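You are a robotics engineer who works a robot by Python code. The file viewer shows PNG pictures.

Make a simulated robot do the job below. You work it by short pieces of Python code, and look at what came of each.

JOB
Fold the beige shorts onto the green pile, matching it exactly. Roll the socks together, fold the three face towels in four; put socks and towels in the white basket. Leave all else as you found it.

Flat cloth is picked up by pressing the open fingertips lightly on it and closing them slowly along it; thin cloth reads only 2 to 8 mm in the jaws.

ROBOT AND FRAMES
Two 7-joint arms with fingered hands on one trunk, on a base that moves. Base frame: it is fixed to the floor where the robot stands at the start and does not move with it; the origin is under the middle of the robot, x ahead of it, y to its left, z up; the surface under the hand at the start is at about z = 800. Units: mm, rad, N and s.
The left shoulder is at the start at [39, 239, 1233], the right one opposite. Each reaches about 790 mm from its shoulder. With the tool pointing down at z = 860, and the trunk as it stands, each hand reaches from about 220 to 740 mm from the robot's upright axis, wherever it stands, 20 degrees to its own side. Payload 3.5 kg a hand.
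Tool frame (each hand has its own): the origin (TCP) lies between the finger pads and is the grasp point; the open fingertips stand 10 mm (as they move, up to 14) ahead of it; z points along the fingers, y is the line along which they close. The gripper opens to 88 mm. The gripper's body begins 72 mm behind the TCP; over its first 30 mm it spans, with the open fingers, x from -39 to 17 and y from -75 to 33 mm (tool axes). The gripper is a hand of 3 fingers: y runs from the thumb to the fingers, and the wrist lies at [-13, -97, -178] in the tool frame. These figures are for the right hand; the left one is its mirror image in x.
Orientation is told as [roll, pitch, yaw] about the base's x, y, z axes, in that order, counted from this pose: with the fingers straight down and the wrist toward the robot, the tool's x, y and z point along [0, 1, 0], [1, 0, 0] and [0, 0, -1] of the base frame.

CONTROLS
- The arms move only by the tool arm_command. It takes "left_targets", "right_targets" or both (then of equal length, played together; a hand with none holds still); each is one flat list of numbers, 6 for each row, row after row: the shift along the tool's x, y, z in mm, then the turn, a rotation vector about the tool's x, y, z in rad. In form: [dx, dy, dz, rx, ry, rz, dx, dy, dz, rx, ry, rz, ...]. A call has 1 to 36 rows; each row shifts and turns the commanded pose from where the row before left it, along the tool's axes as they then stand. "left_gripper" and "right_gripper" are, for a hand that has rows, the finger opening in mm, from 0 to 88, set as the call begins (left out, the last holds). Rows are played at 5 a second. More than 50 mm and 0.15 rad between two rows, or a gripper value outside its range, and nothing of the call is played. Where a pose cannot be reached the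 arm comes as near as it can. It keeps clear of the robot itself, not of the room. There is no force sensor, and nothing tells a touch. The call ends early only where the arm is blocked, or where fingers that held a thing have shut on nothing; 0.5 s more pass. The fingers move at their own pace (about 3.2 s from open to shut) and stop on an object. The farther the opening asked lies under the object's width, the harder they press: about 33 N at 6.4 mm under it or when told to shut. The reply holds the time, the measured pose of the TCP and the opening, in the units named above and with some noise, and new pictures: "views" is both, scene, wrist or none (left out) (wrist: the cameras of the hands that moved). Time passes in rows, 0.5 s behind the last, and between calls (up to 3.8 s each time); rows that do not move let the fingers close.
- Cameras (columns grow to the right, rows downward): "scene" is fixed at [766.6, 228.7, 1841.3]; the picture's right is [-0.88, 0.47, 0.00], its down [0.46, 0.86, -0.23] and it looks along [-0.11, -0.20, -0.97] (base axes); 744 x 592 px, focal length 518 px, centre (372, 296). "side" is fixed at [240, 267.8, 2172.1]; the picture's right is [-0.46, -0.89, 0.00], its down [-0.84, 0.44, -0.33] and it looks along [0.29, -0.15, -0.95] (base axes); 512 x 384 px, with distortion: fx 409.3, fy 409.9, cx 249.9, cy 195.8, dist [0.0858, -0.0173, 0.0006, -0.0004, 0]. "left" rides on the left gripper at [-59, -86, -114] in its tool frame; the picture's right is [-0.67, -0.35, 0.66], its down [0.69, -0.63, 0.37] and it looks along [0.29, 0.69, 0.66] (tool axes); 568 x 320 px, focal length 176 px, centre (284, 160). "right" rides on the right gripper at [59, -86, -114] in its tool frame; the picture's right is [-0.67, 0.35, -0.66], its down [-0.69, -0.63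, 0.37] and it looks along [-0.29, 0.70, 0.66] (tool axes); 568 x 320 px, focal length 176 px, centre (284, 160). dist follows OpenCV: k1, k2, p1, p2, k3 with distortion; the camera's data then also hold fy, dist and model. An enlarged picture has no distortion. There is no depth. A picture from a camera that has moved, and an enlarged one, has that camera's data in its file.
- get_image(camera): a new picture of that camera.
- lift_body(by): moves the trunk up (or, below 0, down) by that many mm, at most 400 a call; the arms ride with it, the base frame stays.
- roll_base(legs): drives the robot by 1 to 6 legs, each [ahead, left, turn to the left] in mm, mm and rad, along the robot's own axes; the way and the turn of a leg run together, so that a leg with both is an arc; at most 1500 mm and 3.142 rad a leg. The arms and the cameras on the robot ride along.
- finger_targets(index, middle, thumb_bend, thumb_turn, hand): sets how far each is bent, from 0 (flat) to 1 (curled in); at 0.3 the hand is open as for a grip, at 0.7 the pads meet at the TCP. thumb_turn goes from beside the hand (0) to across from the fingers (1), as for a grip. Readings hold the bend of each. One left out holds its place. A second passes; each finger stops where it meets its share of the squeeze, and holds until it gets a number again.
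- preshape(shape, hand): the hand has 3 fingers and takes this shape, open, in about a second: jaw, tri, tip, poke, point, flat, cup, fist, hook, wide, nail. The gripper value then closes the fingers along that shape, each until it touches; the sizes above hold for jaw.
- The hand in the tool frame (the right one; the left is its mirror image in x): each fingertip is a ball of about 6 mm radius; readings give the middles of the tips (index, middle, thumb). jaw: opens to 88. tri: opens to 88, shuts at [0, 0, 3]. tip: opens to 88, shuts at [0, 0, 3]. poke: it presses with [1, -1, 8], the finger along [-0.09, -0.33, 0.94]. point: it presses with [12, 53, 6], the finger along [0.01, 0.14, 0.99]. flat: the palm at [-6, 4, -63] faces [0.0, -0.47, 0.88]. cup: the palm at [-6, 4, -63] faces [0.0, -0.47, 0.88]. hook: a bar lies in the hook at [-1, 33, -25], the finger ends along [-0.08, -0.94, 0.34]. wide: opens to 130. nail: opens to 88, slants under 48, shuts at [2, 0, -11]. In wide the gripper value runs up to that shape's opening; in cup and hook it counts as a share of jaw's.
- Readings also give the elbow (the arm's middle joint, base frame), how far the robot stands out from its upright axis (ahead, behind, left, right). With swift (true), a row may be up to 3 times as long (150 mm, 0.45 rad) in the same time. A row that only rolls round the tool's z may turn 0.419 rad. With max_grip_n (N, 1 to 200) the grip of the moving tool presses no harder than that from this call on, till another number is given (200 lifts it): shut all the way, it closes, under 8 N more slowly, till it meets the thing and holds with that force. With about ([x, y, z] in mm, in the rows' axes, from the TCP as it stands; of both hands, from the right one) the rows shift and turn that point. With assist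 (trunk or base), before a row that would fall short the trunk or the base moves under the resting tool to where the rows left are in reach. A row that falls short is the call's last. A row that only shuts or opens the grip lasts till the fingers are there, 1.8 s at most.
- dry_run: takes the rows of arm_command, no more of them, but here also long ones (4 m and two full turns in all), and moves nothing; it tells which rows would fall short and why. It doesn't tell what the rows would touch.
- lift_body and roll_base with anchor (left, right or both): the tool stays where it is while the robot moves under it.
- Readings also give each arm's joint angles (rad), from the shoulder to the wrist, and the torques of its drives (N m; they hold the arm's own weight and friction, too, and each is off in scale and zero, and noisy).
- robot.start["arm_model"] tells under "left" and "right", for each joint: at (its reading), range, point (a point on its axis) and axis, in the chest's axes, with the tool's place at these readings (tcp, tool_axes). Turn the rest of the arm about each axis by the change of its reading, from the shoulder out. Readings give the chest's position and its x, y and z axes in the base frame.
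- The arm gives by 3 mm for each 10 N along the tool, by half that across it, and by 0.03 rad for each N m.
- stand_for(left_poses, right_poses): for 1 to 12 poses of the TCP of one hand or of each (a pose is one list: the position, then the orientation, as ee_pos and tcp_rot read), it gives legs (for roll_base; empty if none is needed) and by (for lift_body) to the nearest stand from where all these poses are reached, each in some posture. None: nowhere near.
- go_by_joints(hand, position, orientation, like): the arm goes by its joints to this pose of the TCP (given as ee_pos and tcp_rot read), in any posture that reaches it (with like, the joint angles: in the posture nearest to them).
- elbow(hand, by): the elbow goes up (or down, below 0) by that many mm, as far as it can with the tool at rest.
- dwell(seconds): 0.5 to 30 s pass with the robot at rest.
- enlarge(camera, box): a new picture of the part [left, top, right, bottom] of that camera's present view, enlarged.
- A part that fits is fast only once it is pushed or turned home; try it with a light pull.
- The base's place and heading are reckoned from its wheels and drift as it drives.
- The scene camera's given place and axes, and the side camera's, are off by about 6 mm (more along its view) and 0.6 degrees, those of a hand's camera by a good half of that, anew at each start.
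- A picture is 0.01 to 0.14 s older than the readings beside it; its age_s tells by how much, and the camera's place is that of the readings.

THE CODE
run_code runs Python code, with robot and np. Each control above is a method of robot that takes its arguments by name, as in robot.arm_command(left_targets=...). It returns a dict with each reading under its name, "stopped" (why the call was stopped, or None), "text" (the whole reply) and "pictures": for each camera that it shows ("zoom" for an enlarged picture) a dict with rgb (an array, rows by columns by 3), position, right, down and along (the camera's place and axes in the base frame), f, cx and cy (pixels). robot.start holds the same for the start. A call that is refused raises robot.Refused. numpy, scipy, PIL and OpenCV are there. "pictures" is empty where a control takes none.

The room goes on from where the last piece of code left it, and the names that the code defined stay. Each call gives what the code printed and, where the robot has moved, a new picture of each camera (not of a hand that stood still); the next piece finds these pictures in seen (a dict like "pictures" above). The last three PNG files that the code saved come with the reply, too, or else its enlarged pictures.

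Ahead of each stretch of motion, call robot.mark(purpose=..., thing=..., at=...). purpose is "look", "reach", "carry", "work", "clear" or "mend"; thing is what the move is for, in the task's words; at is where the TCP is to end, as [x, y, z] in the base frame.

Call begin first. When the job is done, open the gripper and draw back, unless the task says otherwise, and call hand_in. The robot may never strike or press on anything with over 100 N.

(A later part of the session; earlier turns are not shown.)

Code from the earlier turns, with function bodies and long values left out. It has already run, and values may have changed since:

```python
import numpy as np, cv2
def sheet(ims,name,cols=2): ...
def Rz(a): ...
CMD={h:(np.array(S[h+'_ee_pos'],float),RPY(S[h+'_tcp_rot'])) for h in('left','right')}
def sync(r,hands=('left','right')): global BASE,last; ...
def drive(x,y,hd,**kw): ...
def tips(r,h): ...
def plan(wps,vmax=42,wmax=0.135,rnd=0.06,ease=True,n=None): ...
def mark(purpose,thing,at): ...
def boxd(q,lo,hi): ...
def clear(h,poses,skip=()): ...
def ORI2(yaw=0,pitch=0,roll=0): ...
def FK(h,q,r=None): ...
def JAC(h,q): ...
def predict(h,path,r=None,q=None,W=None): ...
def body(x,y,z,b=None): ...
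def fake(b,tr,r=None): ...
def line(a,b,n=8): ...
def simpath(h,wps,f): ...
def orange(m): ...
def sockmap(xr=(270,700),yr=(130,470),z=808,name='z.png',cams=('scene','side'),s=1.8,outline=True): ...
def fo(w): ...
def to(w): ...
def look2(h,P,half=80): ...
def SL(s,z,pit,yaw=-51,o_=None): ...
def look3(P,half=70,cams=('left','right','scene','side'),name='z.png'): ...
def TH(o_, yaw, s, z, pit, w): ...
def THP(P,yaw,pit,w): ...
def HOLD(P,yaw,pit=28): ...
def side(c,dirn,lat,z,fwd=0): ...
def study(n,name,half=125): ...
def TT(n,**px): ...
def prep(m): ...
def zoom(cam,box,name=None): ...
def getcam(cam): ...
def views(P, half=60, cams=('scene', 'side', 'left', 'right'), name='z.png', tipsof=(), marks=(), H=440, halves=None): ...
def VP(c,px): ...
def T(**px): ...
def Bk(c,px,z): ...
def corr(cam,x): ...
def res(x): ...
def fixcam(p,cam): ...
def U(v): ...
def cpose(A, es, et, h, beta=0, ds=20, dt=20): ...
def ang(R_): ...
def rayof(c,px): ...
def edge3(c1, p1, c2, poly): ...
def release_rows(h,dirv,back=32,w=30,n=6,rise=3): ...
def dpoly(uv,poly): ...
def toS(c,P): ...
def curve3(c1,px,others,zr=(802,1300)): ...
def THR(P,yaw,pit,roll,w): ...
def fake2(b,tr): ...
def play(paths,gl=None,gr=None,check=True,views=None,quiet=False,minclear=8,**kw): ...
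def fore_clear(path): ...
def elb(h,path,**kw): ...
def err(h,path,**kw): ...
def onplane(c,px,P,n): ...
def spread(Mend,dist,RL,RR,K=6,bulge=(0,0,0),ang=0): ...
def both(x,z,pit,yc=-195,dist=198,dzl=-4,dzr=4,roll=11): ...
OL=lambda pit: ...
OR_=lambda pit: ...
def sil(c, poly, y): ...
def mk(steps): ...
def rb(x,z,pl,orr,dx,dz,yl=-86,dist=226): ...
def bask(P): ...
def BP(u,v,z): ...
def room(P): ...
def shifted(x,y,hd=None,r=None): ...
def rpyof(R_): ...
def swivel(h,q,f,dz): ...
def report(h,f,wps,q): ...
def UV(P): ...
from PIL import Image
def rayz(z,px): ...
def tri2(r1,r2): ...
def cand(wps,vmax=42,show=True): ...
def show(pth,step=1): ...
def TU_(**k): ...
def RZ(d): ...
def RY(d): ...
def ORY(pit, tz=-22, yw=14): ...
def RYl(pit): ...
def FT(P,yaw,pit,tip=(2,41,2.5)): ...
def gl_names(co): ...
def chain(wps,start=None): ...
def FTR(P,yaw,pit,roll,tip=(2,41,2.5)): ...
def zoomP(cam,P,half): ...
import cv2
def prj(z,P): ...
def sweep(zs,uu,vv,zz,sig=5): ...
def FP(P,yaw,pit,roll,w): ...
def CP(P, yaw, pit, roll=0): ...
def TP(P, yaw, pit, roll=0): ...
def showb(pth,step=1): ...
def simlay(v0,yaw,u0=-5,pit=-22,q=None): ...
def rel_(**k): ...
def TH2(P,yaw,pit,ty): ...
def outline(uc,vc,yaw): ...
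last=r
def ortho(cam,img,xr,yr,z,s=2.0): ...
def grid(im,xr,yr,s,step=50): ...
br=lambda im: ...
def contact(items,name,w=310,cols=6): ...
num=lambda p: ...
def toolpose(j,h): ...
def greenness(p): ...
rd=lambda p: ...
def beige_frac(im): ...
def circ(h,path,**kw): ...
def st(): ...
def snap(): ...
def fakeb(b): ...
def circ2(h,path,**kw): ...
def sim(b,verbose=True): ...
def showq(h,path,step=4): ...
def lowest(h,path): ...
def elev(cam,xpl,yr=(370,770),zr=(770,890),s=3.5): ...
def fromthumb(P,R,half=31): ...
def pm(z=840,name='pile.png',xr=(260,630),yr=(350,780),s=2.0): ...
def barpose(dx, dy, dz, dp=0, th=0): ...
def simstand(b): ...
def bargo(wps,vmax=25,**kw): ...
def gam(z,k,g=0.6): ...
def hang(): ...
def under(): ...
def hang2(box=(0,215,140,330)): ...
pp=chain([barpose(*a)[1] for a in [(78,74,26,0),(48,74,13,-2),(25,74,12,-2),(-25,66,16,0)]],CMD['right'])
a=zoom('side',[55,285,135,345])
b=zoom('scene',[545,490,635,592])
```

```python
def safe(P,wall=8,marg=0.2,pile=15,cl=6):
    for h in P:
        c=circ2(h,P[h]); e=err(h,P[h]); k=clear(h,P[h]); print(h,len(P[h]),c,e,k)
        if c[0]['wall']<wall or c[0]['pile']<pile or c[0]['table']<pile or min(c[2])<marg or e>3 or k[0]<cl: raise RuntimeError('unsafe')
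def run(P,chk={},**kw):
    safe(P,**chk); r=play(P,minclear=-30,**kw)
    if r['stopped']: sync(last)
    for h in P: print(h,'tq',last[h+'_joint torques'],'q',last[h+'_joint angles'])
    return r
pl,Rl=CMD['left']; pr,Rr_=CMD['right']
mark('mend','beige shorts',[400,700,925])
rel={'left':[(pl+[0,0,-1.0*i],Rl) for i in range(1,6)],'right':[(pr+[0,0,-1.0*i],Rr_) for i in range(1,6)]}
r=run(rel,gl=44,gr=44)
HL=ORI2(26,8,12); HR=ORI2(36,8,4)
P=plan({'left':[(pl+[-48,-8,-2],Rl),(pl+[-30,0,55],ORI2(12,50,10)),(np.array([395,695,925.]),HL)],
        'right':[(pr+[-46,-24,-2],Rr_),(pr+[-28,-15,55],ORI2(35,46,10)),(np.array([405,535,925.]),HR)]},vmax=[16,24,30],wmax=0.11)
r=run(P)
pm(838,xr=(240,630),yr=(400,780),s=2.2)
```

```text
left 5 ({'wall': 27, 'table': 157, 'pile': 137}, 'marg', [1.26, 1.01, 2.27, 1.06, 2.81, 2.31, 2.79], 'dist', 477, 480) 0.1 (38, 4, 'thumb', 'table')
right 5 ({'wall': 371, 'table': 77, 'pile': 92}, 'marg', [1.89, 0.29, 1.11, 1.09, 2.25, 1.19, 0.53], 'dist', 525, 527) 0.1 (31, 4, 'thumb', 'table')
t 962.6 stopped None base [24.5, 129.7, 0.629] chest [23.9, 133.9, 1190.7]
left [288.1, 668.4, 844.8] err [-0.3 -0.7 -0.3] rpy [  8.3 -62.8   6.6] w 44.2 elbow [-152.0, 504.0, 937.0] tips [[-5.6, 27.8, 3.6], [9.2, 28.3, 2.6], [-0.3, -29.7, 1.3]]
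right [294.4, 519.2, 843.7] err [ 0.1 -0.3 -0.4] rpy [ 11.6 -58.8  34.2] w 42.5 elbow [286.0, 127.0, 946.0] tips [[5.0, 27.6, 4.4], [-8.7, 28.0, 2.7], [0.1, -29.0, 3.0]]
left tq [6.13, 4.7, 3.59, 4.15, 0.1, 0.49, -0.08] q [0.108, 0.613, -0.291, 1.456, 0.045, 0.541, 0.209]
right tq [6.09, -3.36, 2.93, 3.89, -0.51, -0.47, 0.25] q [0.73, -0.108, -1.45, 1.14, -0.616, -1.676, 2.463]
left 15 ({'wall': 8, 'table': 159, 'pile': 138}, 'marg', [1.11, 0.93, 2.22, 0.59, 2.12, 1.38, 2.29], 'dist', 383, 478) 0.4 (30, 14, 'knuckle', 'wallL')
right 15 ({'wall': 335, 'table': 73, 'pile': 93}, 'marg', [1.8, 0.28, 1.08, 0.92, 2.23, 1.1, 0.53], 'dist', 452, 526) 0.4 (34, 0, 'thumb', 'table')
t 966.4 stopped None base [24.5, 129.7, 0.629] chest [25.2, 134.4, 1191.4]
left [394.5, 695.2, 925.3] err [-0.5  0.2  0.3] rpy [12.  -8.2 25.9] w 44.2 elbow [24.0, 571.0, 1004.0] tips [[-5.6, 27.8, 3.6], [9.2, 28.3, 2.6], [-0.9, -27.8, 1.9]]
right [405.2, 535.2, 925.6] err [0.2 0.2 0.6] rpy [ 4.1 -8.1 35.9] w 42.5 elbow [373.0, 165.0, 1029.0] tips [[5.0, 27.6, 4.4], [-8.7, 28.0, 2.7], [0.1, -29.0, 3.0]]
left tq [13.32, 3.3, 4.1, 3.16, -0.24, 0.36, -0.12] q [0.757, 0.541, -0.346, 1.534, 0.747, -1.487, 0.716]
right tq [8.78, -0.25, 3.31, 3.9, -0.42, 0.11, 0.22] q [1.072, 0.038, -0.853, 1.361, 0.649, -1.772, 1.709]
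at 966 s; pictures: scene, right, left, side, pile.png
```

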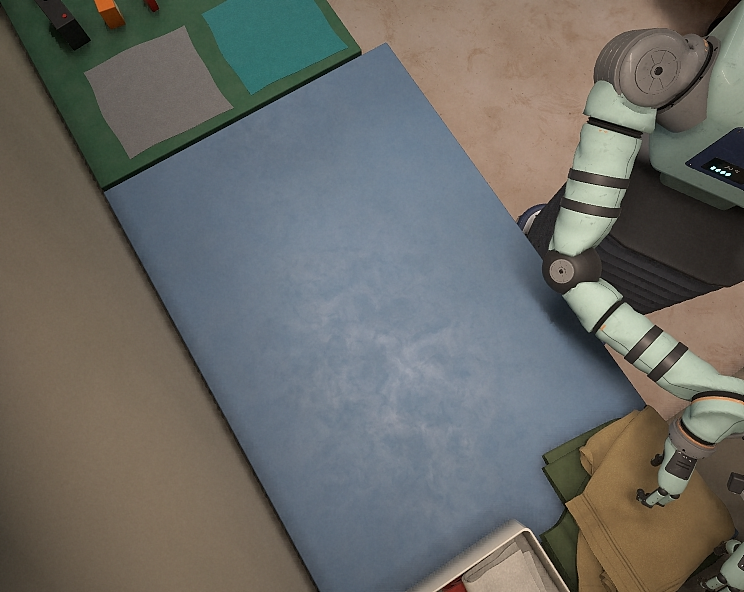

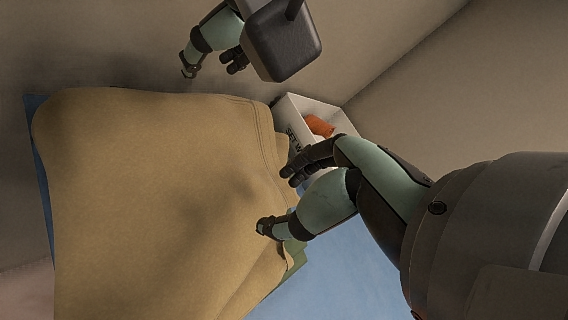

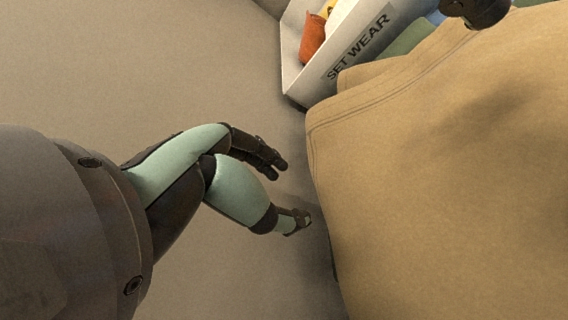

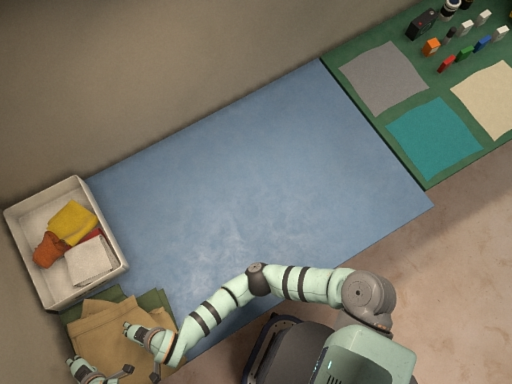

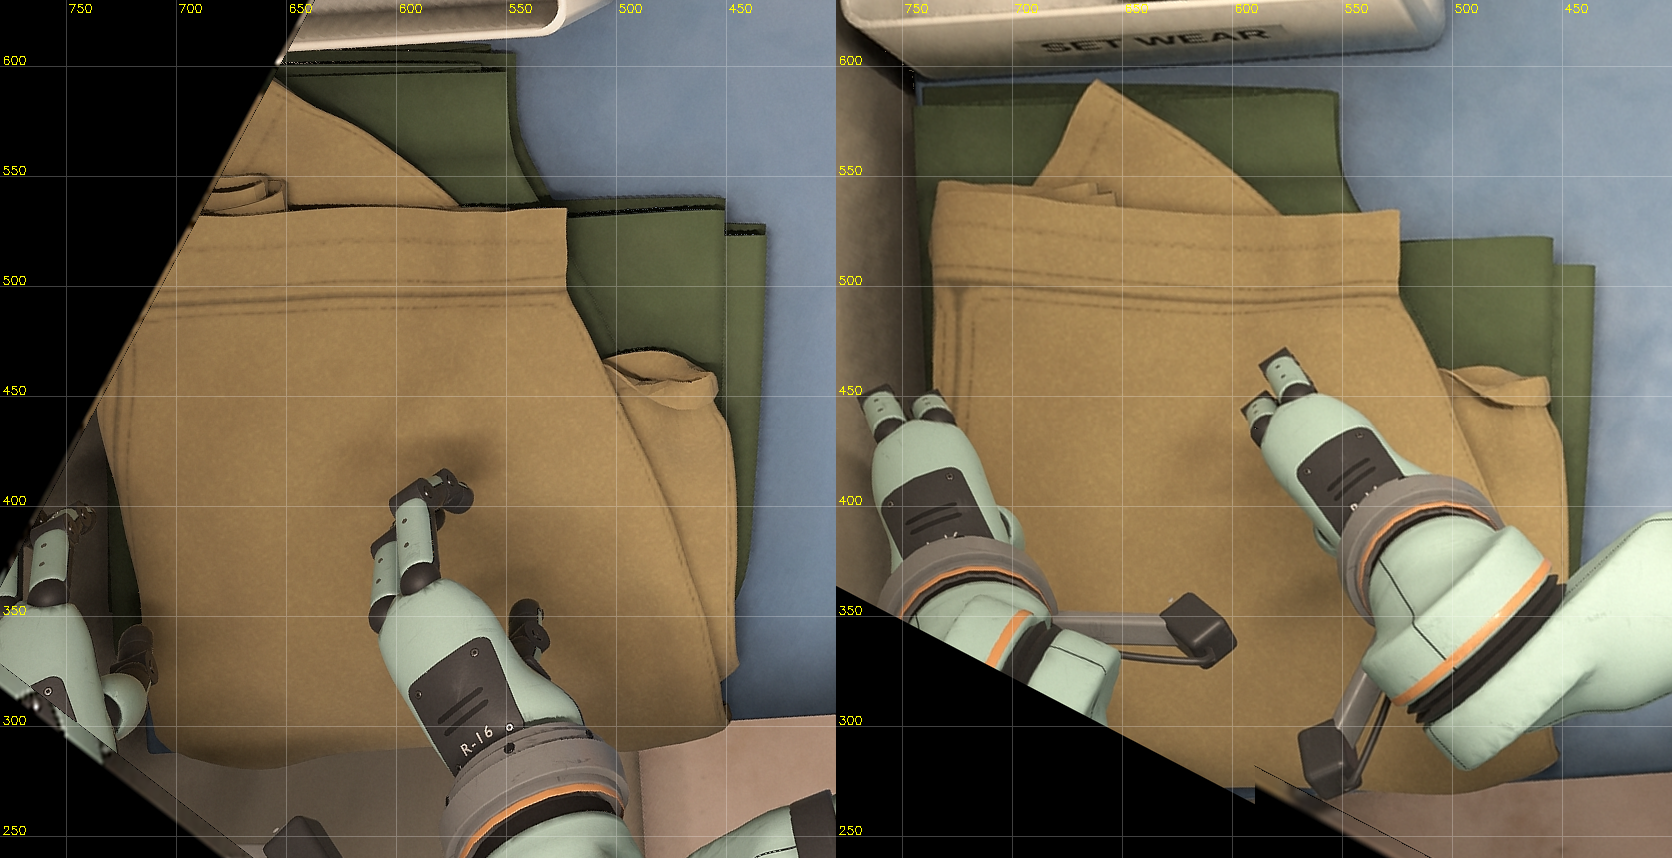

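```python
b=(78,175,30); f=fakeb(b); b0=last['robot x, y, heading']; M=Rz(b[2]-np.degrees(b0[2]))
ride=lambda h:(M@(CMD[h][0]-[b0[0],b0[1],0])+[b[0],b[1],0],M@CMD[h][1])
WL=ORI2(20,0,10); WR=ORI2(28,2,3)
wl=np.array([533,703,840.]); wr=np.array([527,548,835.])
tl=[(wl,WL),(wl+[-10,-15,120],ORI2(20,20,12)),(np.array([500,640,1200.]),ORI2(20,50,10)),(np.array([490,590,1400.]),ORI2(20,62,8))]
tr=[(wr,WR),(wr+[-10,-15,120],ORI2(30,20,5)),(np.array([496,485,1195.]),ORI2(32,50,8)),(np.array([490,435,1397.]),ORI2(32,60,8))]
for h,t in (('left',tl),('right',tr)):
    pp=chain(t,ride(h)); print(h,ride(h)[0].round(),circ2(h,pp,r=f),err(h,pp,r=f),clear(h,pp))
    o=predict(h,pp,r=f); print('   elbows',[J[3].round().tolist() for q,J in o[7::4]])
print(np.linalg.norm((wl+WL@[-59,-86,-114])-(wr+WR@[59,-86,-114])))
mark('mend','beige shorts',wl.tolist())
r=drive(*b); print(r['stopped'])
views(np.array([540,630,838]),half=120,cams=('scene','side','right','left'),name='z.png',tipsof=('left','right'))
```

```text
left [506. 698. 925.] ({'wall': -34, 'table': 127, 'pile': 87}, 'marg', [1.66, 0.84, 2.13, 0.42, 2.13, 1.11, 2.06], 'dist', 345, 533) 0.4 (26, 7, 'knuckle', 'wallL')
   elbows [[166.0, 595.0, 1013.0], [136.0, 607.0, 1001.0], [118.0, 612.0, 996.0], [118.0, 619.0, 1003.0], [142.0, 624.0, 1025.0], [191.0, 622.0, 1074.0], [231.0, 612.0, 1140.0]]
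right [499. 538. 925.] ({'wall': 306, 'table': 107, 'pile': 117}, 'marg', [1.43, 0.37, 1.63, 0.46, 2.21, 0.7, 1.24], 'dist', 352, 552) 0.4 (54, 7, 'knuckle', 'basket')
   elbows [[415.0, 196.0, 1038.0], [432.0, 169.0, 1028.0], [443.0, 155.0, 1027.0], [461.0, 145.0, 1040.0], [481.0, 148.0, 1075.0], [488.0, 169.0, 1121.0], [491.0, 184.0, 1183.0]]
74.14127948188458
t 968.0 stopped None base [74.4, 178.9, 0.519] chest [80.9, 180.6, 1191.3]
left [506.7, 698.5, 924.6] err [0. 0. 0.] rpy [11.9 -8.2 19.8] w 44.2 elbow [124.0, 614.0, 1004.0] tips [[-5.6, 27.8, 3.6], [9.2, 28.3, 2.6], [-0.9, -27.8, 1.9]]
right [500.2, 538.4, 925.1] err [0. 0. 0.] rpy [ 4.1 -8.1 29.8] w 42.5 elbow [428.0, 173.0, 1029.0] tips [[5.0, 27.6, 4.4], [-8.7, 28.0, 2.7], [0.1, -29.0, 3.0]]
None
at 968 s; pictures: scene, right, left, side, z.png
```

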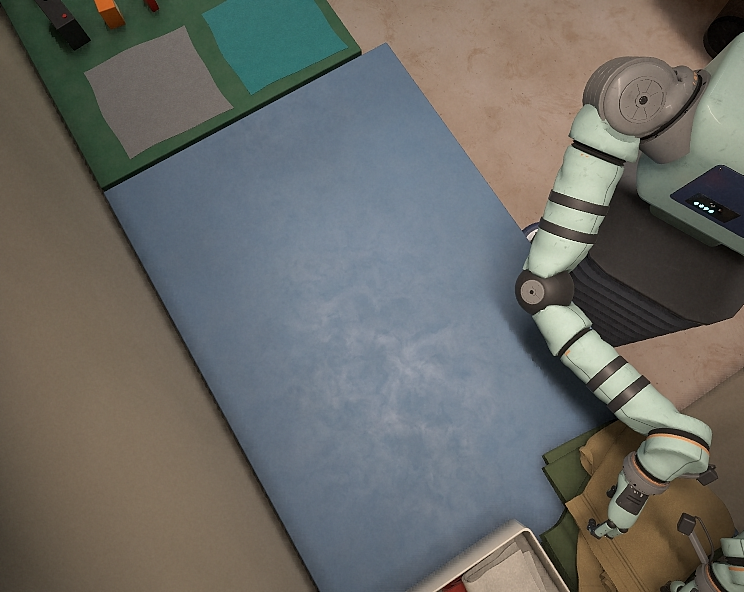

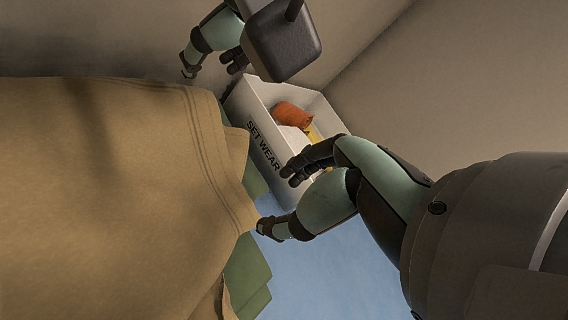

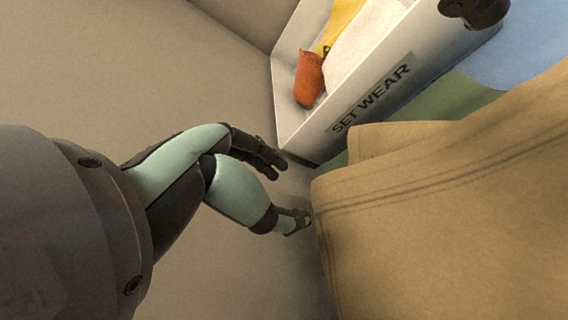

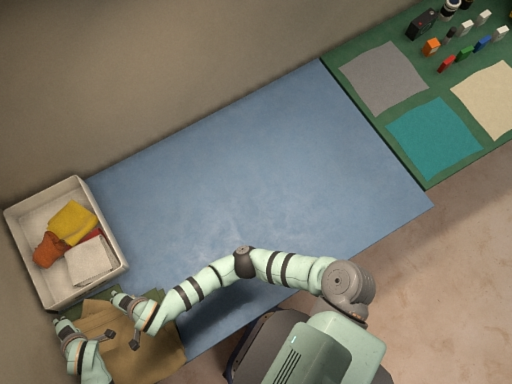

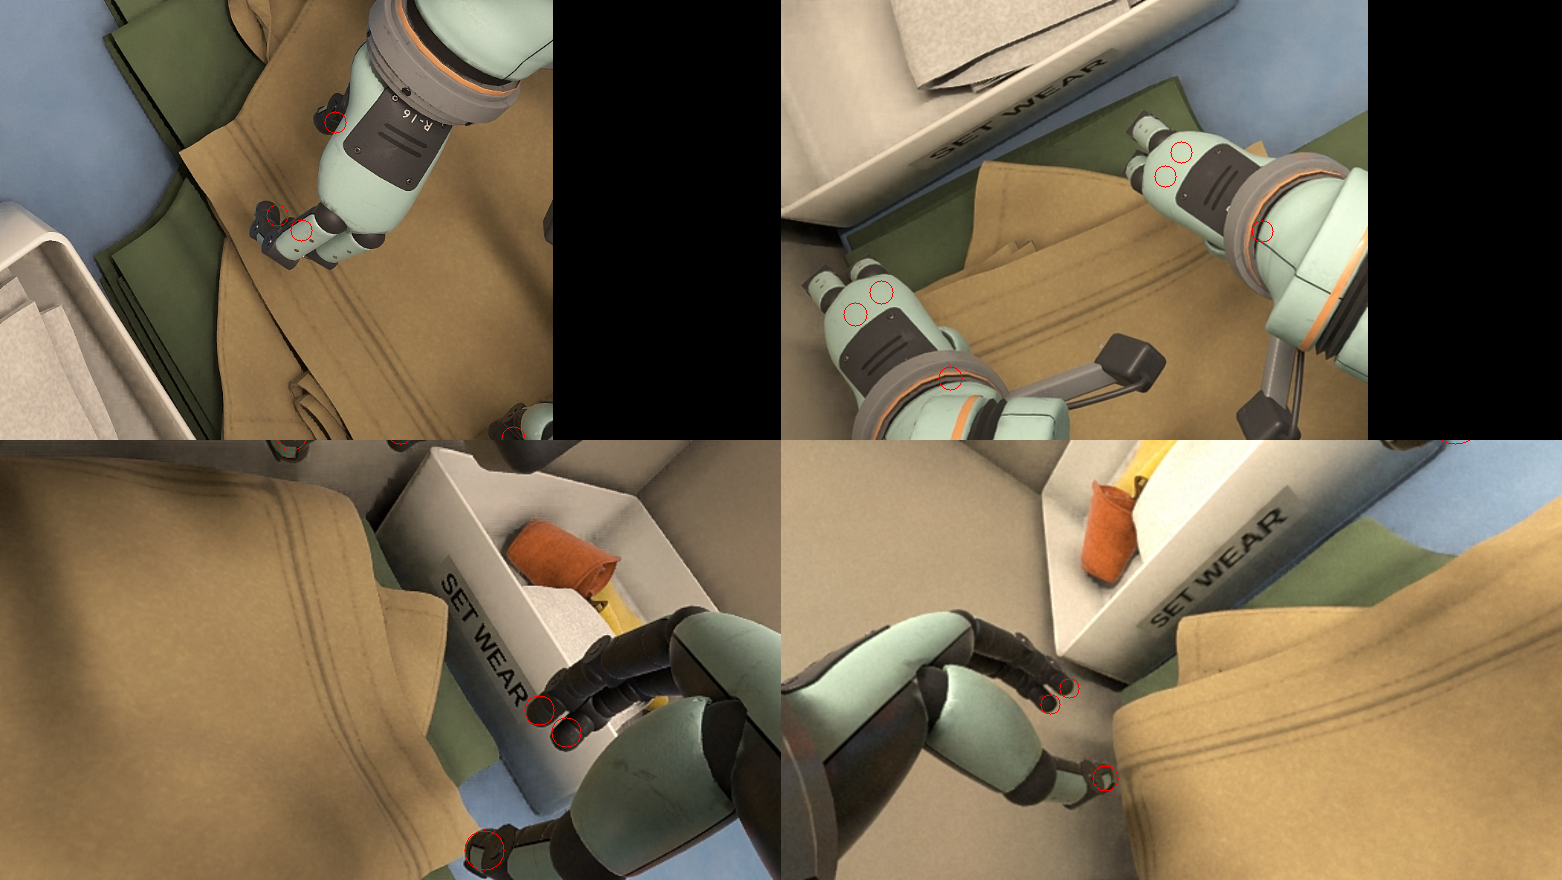

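```python
print('corner R',T(scene=(180,151),side=(1261,143)))
print('inner leg corner',T(side=(985,161),right=(446,601),left=(1181,618)))
print('left end',T(right=(338,493),left=(1116,710)))
print('seam end',T(right=(272,481),left=(1119,768)))
for z in (835,845,855,865): print(z,[Bk('left',p,z)[:2].round().tolist() for p in [(1116,710),(1150,685),(1200,670),(1370,606),(1555,500)]],[Bk('right',p,z)[:2].round().tolist() for p in [(338,493),(362,530),(380,590),(428,740),(470,820)]],[Bk('side',p,z)[:2].round().tolist() for p in [(925,292),(1035,252),(1140,207)]],[Bk('scene',p,z)[:2].round().tolist() for p in [(180,151),(225,237),(305,368),(345,435)]])
```

```text
corner R (array([533.9, 524.3, 834.9]), [1.1, 1.1])
inner leg corner (array([590. , 659.4, 853.2]), [2.7, 3.1, 4.4])
left end (array([582.3, 773.9, 817.7]), [3.3, 3.3])
seam end (array([521.6, 756.9, 837.6]), [2.2, 2.2])
835 [[572.0, 755.0], [575.0, 715.0], [562.0, 672.0], [544.0, 586.0], [546.0, 531.0]] [[564.0, 756.0], [568.0, 727.0], [558.0, 680.0], [541.0, 582.0], [542.0, 535.0]] [[545.0, 714.0], [537.0, 655.0], [533.0, 596.0]] [[534.0, 523.0], [536.0, 573.0], [535.0, 649.0], [534.0, 687.0]]
845 [[564.0, 746.0], [567.0, 708.0], [555.0, 668.0], [538.0, 586.0], [540.0, 535.0]] [[555.0, 745.0], [559.0, 717.0], [550.0, 672.0], [533.0, 580.0], [534.0, 535.0]] [[543.0, 711.0], [535.0, 652.0], [531.0, 594.0]] [[536.0, 520.0], [539.0, 569.0], [537.0, 645.0], [536.0, 682.0]]
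855 [[557.0, 736.0], [559.0, 700.0], [548.0, 663.0], [532.0, 587.0], [534.0, 538.0]] [[546.0, 734.0], [549.0, 707.0], [541.0, 665.0], [525.0, 577.0], [526.0, 535.0]] [[540.0, 707.0], [533.0, 649.0], [529.0, 591.0]] [[538.0, 517.0], [541.0, 566.0], [539.0, 640.0], [539.0, 678.0]]
865 [[549.0, 727.0], [552.0, 693.0], [541.0, 658.0], [526.0, 587.0], [528.0, 541.0]] [[537.0, 722.0], [540.0, 697.0], [532.0, 658.0], [517.0, 575.0], [518.0, 535.0]] [[538.0, 704.0], [531.0, 646.0], [527.0, 589.0]] [[541.0, 514.0], [543.0, 562.0], [542.0, 636.0], [541.0, 673.0]]
at 968 s; pictures: none, as the robot has not moved
```

```python
WL=ORI2(20,0,9); WR=ORI2(30,0,2)
wl=np.array([535,704,845.]); wr=np.array([532,552,836.5])
P=plan({'left':[(wl+[0,0,35],WL),(wl,WL)],'right':[(wr+[0,0,35],WR),(wr,WR)]},vmax=[20,10])
o=predict('left',P['left']); print([J[3].round().tolist() for q,J in o[::3]])
r=run(P,gl=46,gr=46,chk=dict(wall=-12))
print(tips(last,'left').round(1).tolist(),tips(last,'right').round(1).tolist())
views(np.array([535,630,840]),half=120,cams=('scene','side','right','left'),name='z.png')
```

```text
[[129.0, 616.0, 1004.0], [162.0, 606.0, 1018.0], [168.0, 600.0, 1016.0]]
left 9 ({'wall': -14, 'table': 130, 'pile': 90}, 'marg', [1.92, 0.84, 2.15, 1.01, 2.07, 1.39, 2.29], 'dist', 468, 532) 0.4 (24, 4, 'knuckle', 'wallL')
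Traceback (most recent call last):
  File "code489", line 5, in <module>
    r=run(P,gl=46,gr=46,chk=dict(wall=-12))
  File "code486", line 6, in run
    safe(P,**chk); r=play(P,minclear=-30,**kw)
    ~~~~^^^^^^^^^
  File "code486", line 4, in safe
    if c[0]['wall']<wall or c[0]['pile']<pile or c[0]['table']<pile or min(c[2])<marg or e>3 or k[0]<cl: raise RuntimeError('unsafe')
                                                                                                         ^^^^^^^^^^^^^^^^^^^^^^^^^^^^
RuntimeError: unsafe
at 968 s; pictures: none, as the robot has not moved
```

```python
r=run(P,gl=46,gr=46,chk=dict(wall=-16))
print(tips(last,'left').round(1).tolist(),tips(last,'right').round(1).tolist())
views(np.array([535,630,840]),half=120,cams=('scene','side','right','left'),name='z.png')
```

```text
left 9 ({'wall': -14, 'table': 130, 'pile': 90}, 'marg', [1.92, 0.84, 2.15, 1.01, 2.07, 1.39, 2.29], 'dist', 468, 532) 0.4 (24, 4, 'knuckle', 'wallL')
right 9 ({'wall': 302, 'table': 126, 'pile': 124}, 'marg', [1.8, 0.35, 1.65, 0.82, 2.16, 1.12, 1.31], 'dist', 497, 558) 0.1 (48, 8, 'knuckle', 'basket')
t 970.3 stopped None base [74.1, 178.8, 0.519] chest [76.9, 177.1, 1191.8]
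left [534.3, 702.5, 850.7] err [-0.7 -1.5  5.7] rpy [ 9.1  0.  20. ] w 45.6 elbow [167.0, 595.0, 1017.0] tips [[-5.8, 28.5, 3.6], [9.1, 29.2, 3.4], [2.1, -30.0, 1.8]]
right [530.7, 551.4, 842.6] err [-1.3 -0.6  6.1] rpy [ 2.1  0.2 29.9] w 45.2 elbow [421.0, 203.0, 1059.0] tips [[5.0, 27.6, 4.4], [-8.2, 29.0, 2.9], [-0.2, -29.5, 2.0]]
left tq [9.59, 2.68, 1.3, 1.07, 0.08, -0.17, -0.14] q [0.878, 0.438, -0.412, 1.096, 0.752, -1.283, 0.564]
right tq [5.57, -0.24, 1.26, 0.06, 0.6, -0.26, 0.04] q [1.204, -0.023, -1.0, 0.855, 0.747, -1.368, 1.545]
[[562.8, 707.4, 846.2], [558.5, 721.4, 848.8], [505.3, 694.5, 849.3]] [[552.0, 569.6, 838.3], [559.9, 558.8, 839.3], [505.2, 536.6, 840.7]]
at 970 s; pictures: scene, right, left, side, z.png
```

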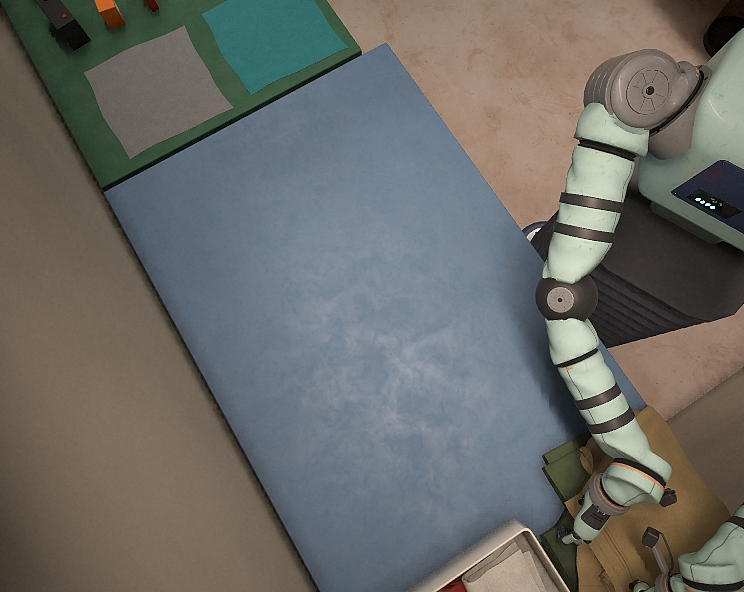

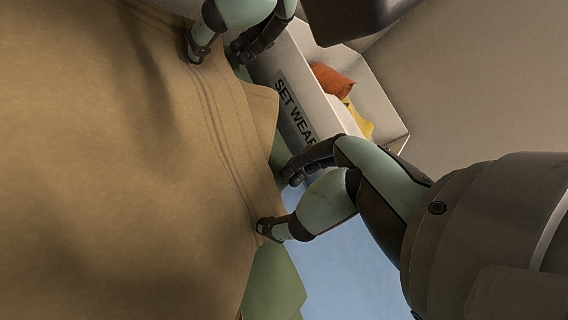

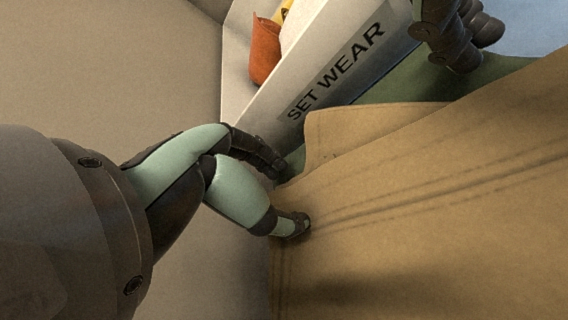

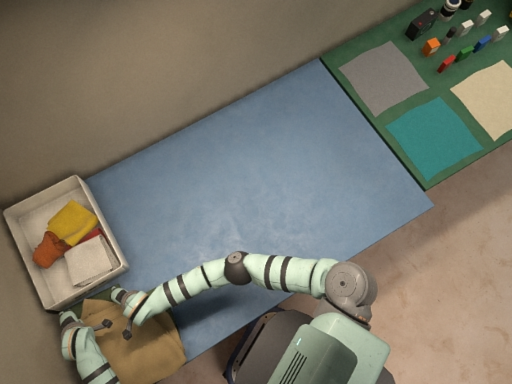

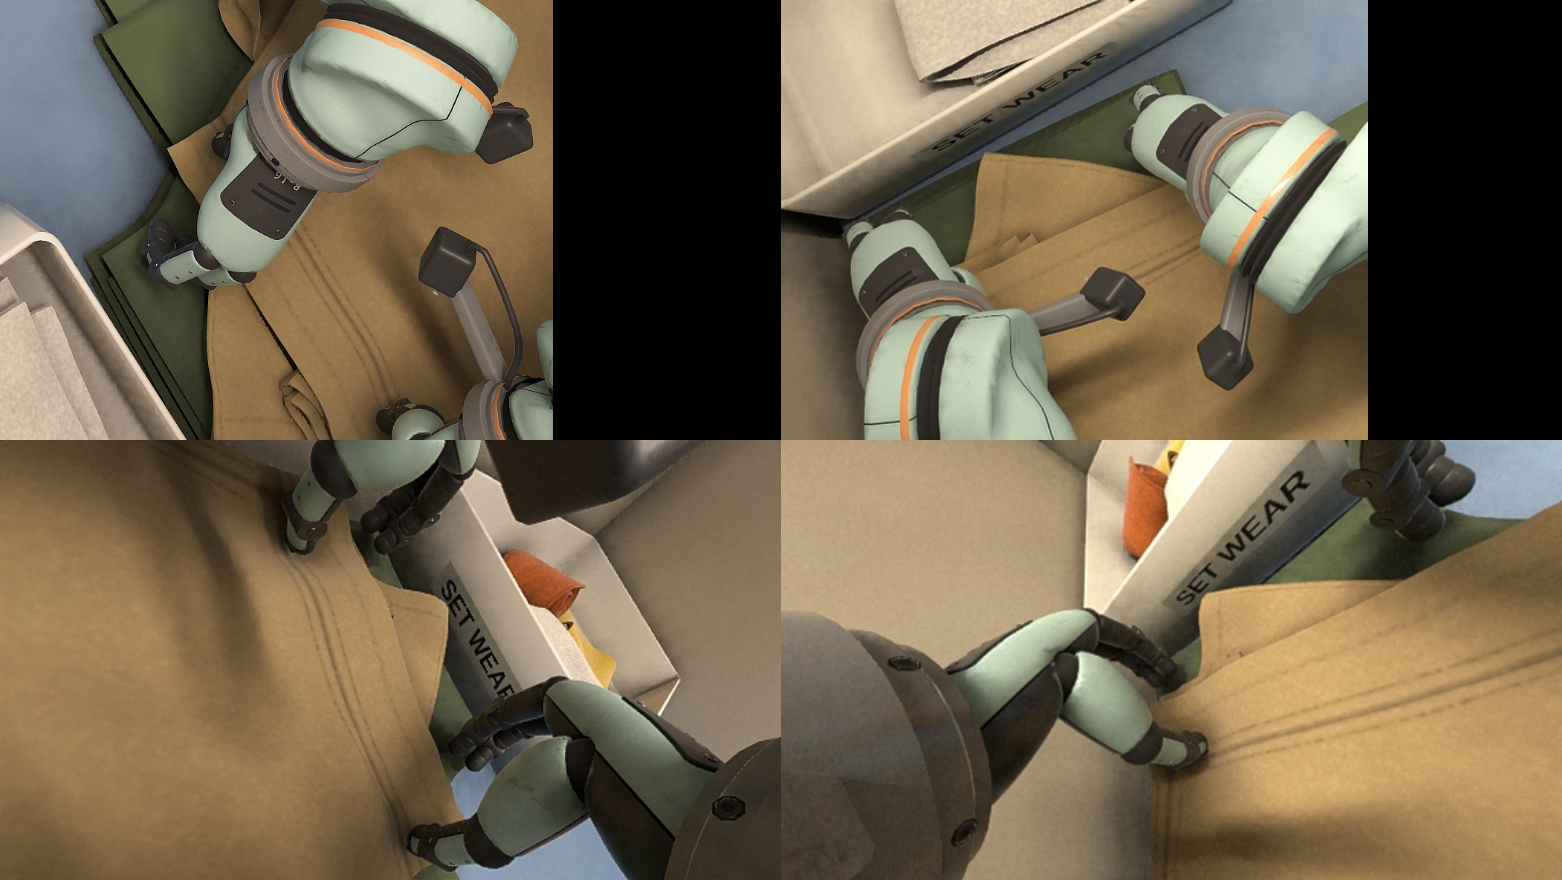

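```python
dl=WL[:,1]*-9+[0,0,4]; dr=WR[:,1]*-9+[0,0,4]
P={'left':[(wl+np.r_[dl[:2]*min(1,i/7),4*min(1,i/2)],WL) for i in range(1,11)],'right':[(wr+np.r_[dr[:2]*min(1,i/7),4*min(1,i/2)],WR) for i in range(1,11)]}
r=run(P,gl=0,gr=0,max_grip_n=18,chk=dict(wall=-16))
print(tips(last,'left').round(1).tolist(),tips(last,'right').round(1).tolist())
def grips():
    a=zoom('left',[200,110,380,260]); b=zoom('right',[190,110,370,260]); c=zoom('scene',[540,490,650,592])
    sheet([cv2.resize(gam(z,1,0.7),(720,540)) for z in (a,b,c)],'z.png',cols=3)
grips()
```

```text
left 10 ({'wall': 22, 'table': 144, 'pile': 102}, 'marg', [2.01, 0.84, 2.15, 1.03, 2.11, 1.57, 2.43], 'dist', 527, 535) 0.1 (25, 0, 'knuckle', 'wallL')
right 10 ({'wall': 306, 'table': 154, 'pile': 125}, 'marg', [1.76, 0.37, 1.56, 0.79, 2.12, 1.48, 1.44], 'dist', 555, 561) 0.2 (50, 0, 'knuckle', 'basket')
t 972.8 stopped None base [74.1, 178.8, 0.519] chest [77.6, 177.8, 1191.6]
left [525.4, 699.3, 852.4] err [-1.1 -1.6  3.4] rpy [ 9.1 -0.1 20. ] w 1.0 elbow [157.0, 598.0, 1010.0] tips [[-5.0, -4.3, 0.8], [7.0, -1.2, 1.9], [1.2, -13.7, 2.4]]
right [522.8, 546.6, 842.9] err [-1.4 -0.9  2.4] rpy [ 2.  0. 30.] w 0.0 elbow [424.0, 196.0, 1051.0] tips [[5.1, -1.6, 1.6], [-8.2, -0.9, 0.6], [-0.1, -9.9, 2.0]]
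left tq [10.84, 4.08, 2.72, 2.25, -0.36, 0.05, -0.09] q [0.84, 0.454, -0.401, 1.176, 0.757, -1.323, 0.592]
right tq [8.44, 0.81, 2.62, 1.43, -0.47, -0.16, 0.23] q [1.175, -0.003, -1.0, 0.937, 0.738, -1.424, 1.587]
[[523.0, 693.3, 850.8], [521.8, 705.7, 851.6], [512.0, 696.1, 850.2]] [[518.8, 550.3, 841.5], [526.1, 539.1, 842.0], [514.2, 541.6, 840.9]]
at 973 s; pictures: scene, right, left, side
```

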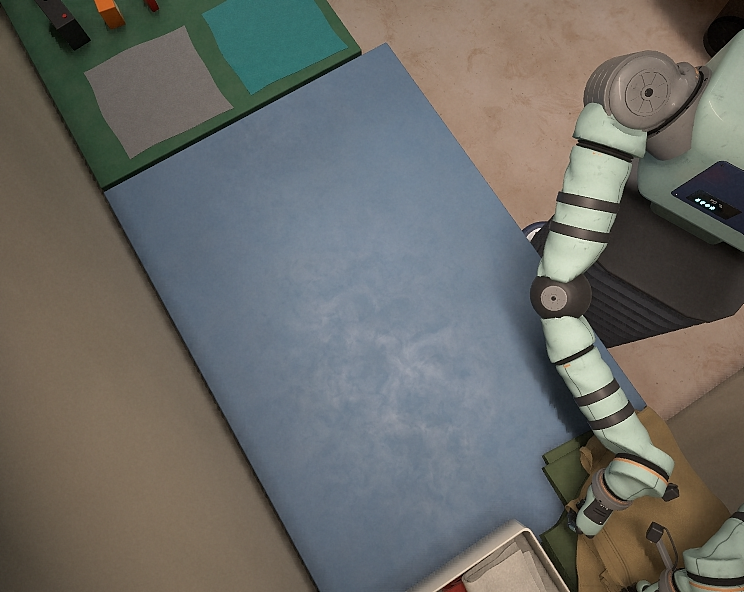

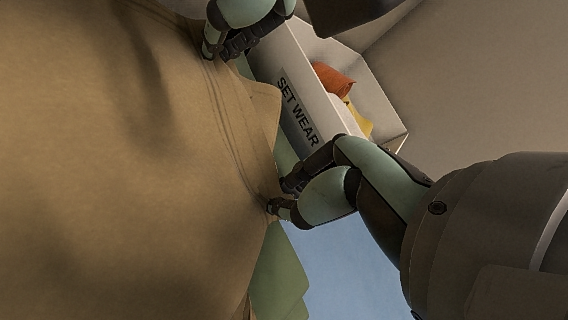

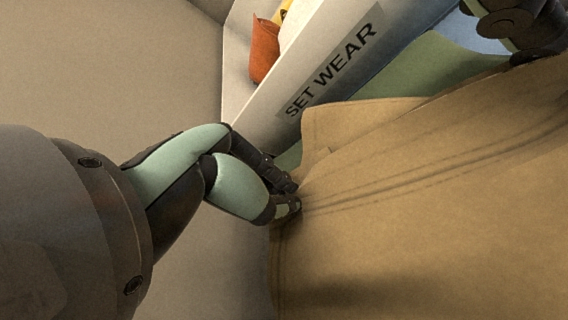

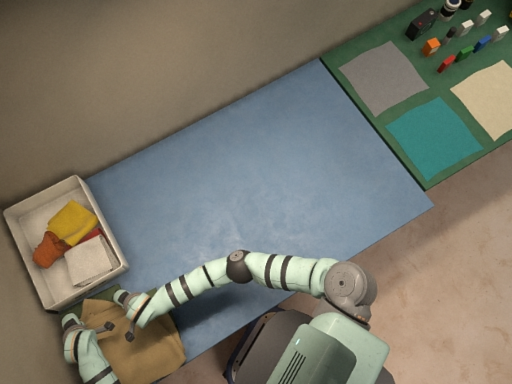

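```python
def grips():
    a=zoom('left',[230,130,370,240]); b=zoom('right',[220,140,350,240]); c=zoom('scene',[550,485,610,545]); d=zoom('right',[180,0,300,100])
    o=np.vstack([np.hstack([cv2.resize(gam(z,1,0.65),(860,484)) for z in (a,b)]),np.hstack([cv2.resize(gam(z,1,0.65),(860,484)) for z in (d,c)])]); Image.fromarray(o).save('z.png')
grips()
```

```text
at 973 s; pictures: z.png
```

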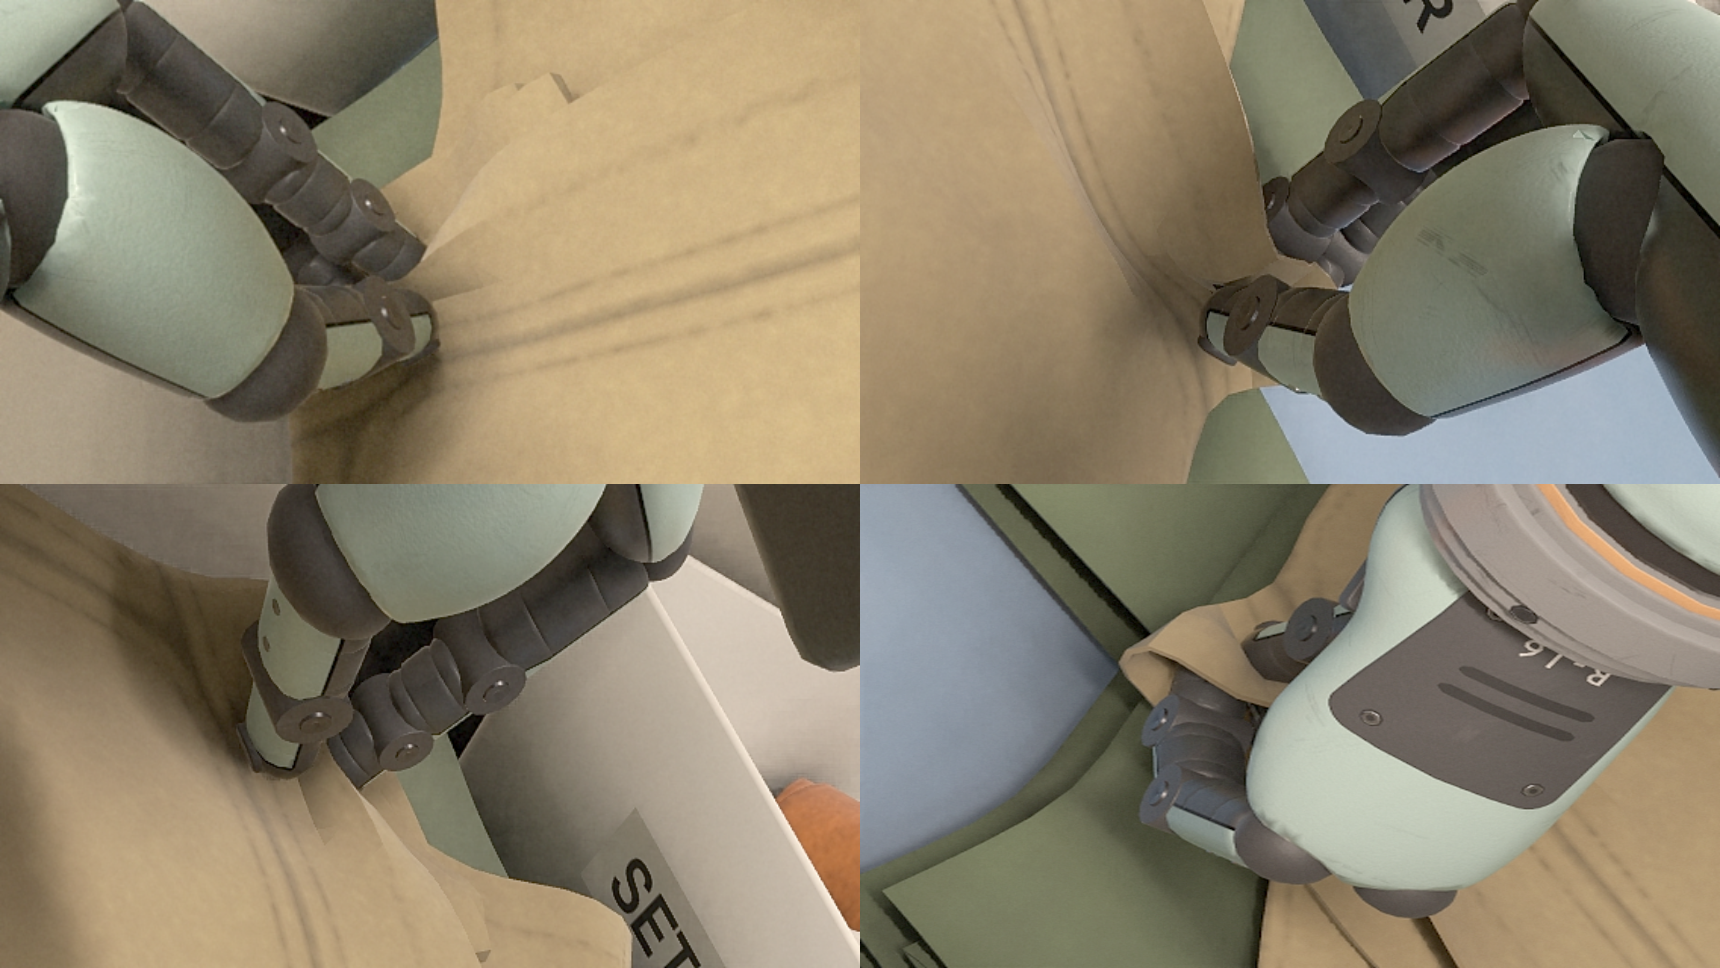

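```python
mark('mend','beige shorts',[515,650,1110])
pl,_=CMD['left']; pr,_=CMD['right']
P=plan({'left':[(pl+[-3,-3,45],WL),(np.array([515,680,980.]),ORI2(20,18,10)),(np.array([520,655,1110.]),ORI2(20,38,10))],
        'right':[(pr+[-3,-3,48],WR),(np.array([513,527,975.]),ORI2(31,18,4)),(np.array([518,502,1107.]),ORI2(32,38,6))]},vmax=[14,26,28])
o=predict('left',P['left']); print([J[3].round().tolist() for q,J in o[::3]])
r=run(P,chk=dict(wall=-35))
grips()
```

```text
[[159.0, 597.0, 1013.0], [158.0, 603.0, 1018.0], [129.0, 612.0, 1006.0], [121.0, 616.0, 1004.0], [130.0, 617.0, 1011.0]]
left 14 ({'wall': -27, 'table': 131, 'pile': 91}, 'marg', [1.9, 0.85, 2.16, 0.6, 2.05, 1.39, 2.13], 'dist', 385, 525) 0.2 (27, 0, 'knuckle', 'wallL')
right 14 ({'wall': 305, 'table': 115, 'pile': 126}, 'marg', [1.77, 0.39, 1.56, 0.66, 2.06, 0.95, 1.17], 'dist', 400, 553) 0.3 (58, 0, 'knuckle', 'basket')
t 976.4 stopped None base [74.1, 178.8, 0.519] chest [79.4, 179.3, 1191.3]
left [518.6, 654.0, 1111.2] err [-1.4 -1.   1.2] rpy [  9.8 -37.8  20. ] w 0.0 elbow [131.0, 617.0, 1012.0] tips [[-5.1, -3.1, 1.9], [8.5, -2.3, 2.9], [0.2, -13.2, 2.0]]
right [516.9, 501.2, 1107.8] err [-1.1 -0.8  0.8] rpy [  5.8 -38.1  32.2] w 0.0 elbow [488.0, 135.0, 1077.0] tips [[5.1, -1.6, 1.6], [-8.2, -0.9, 0.6], [-0.1, -9.9, 2.0]]
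left tq [11.88, 4.41, 4.63, 2.4, -0.65, 0.26, -0.14] q [0.789, 0.536, -0.244, 1.944, 0.543, -1.478, 0.878]
right tq [9.11, 0.9, 4.54, 2.18, -0.83, -0.33, 0.23] q [1.199, 0.293, -0.892, 1.873, 0.534, -1.939, 1.836]
at 977 s; pictures: scene, right, left, side, z.png
```

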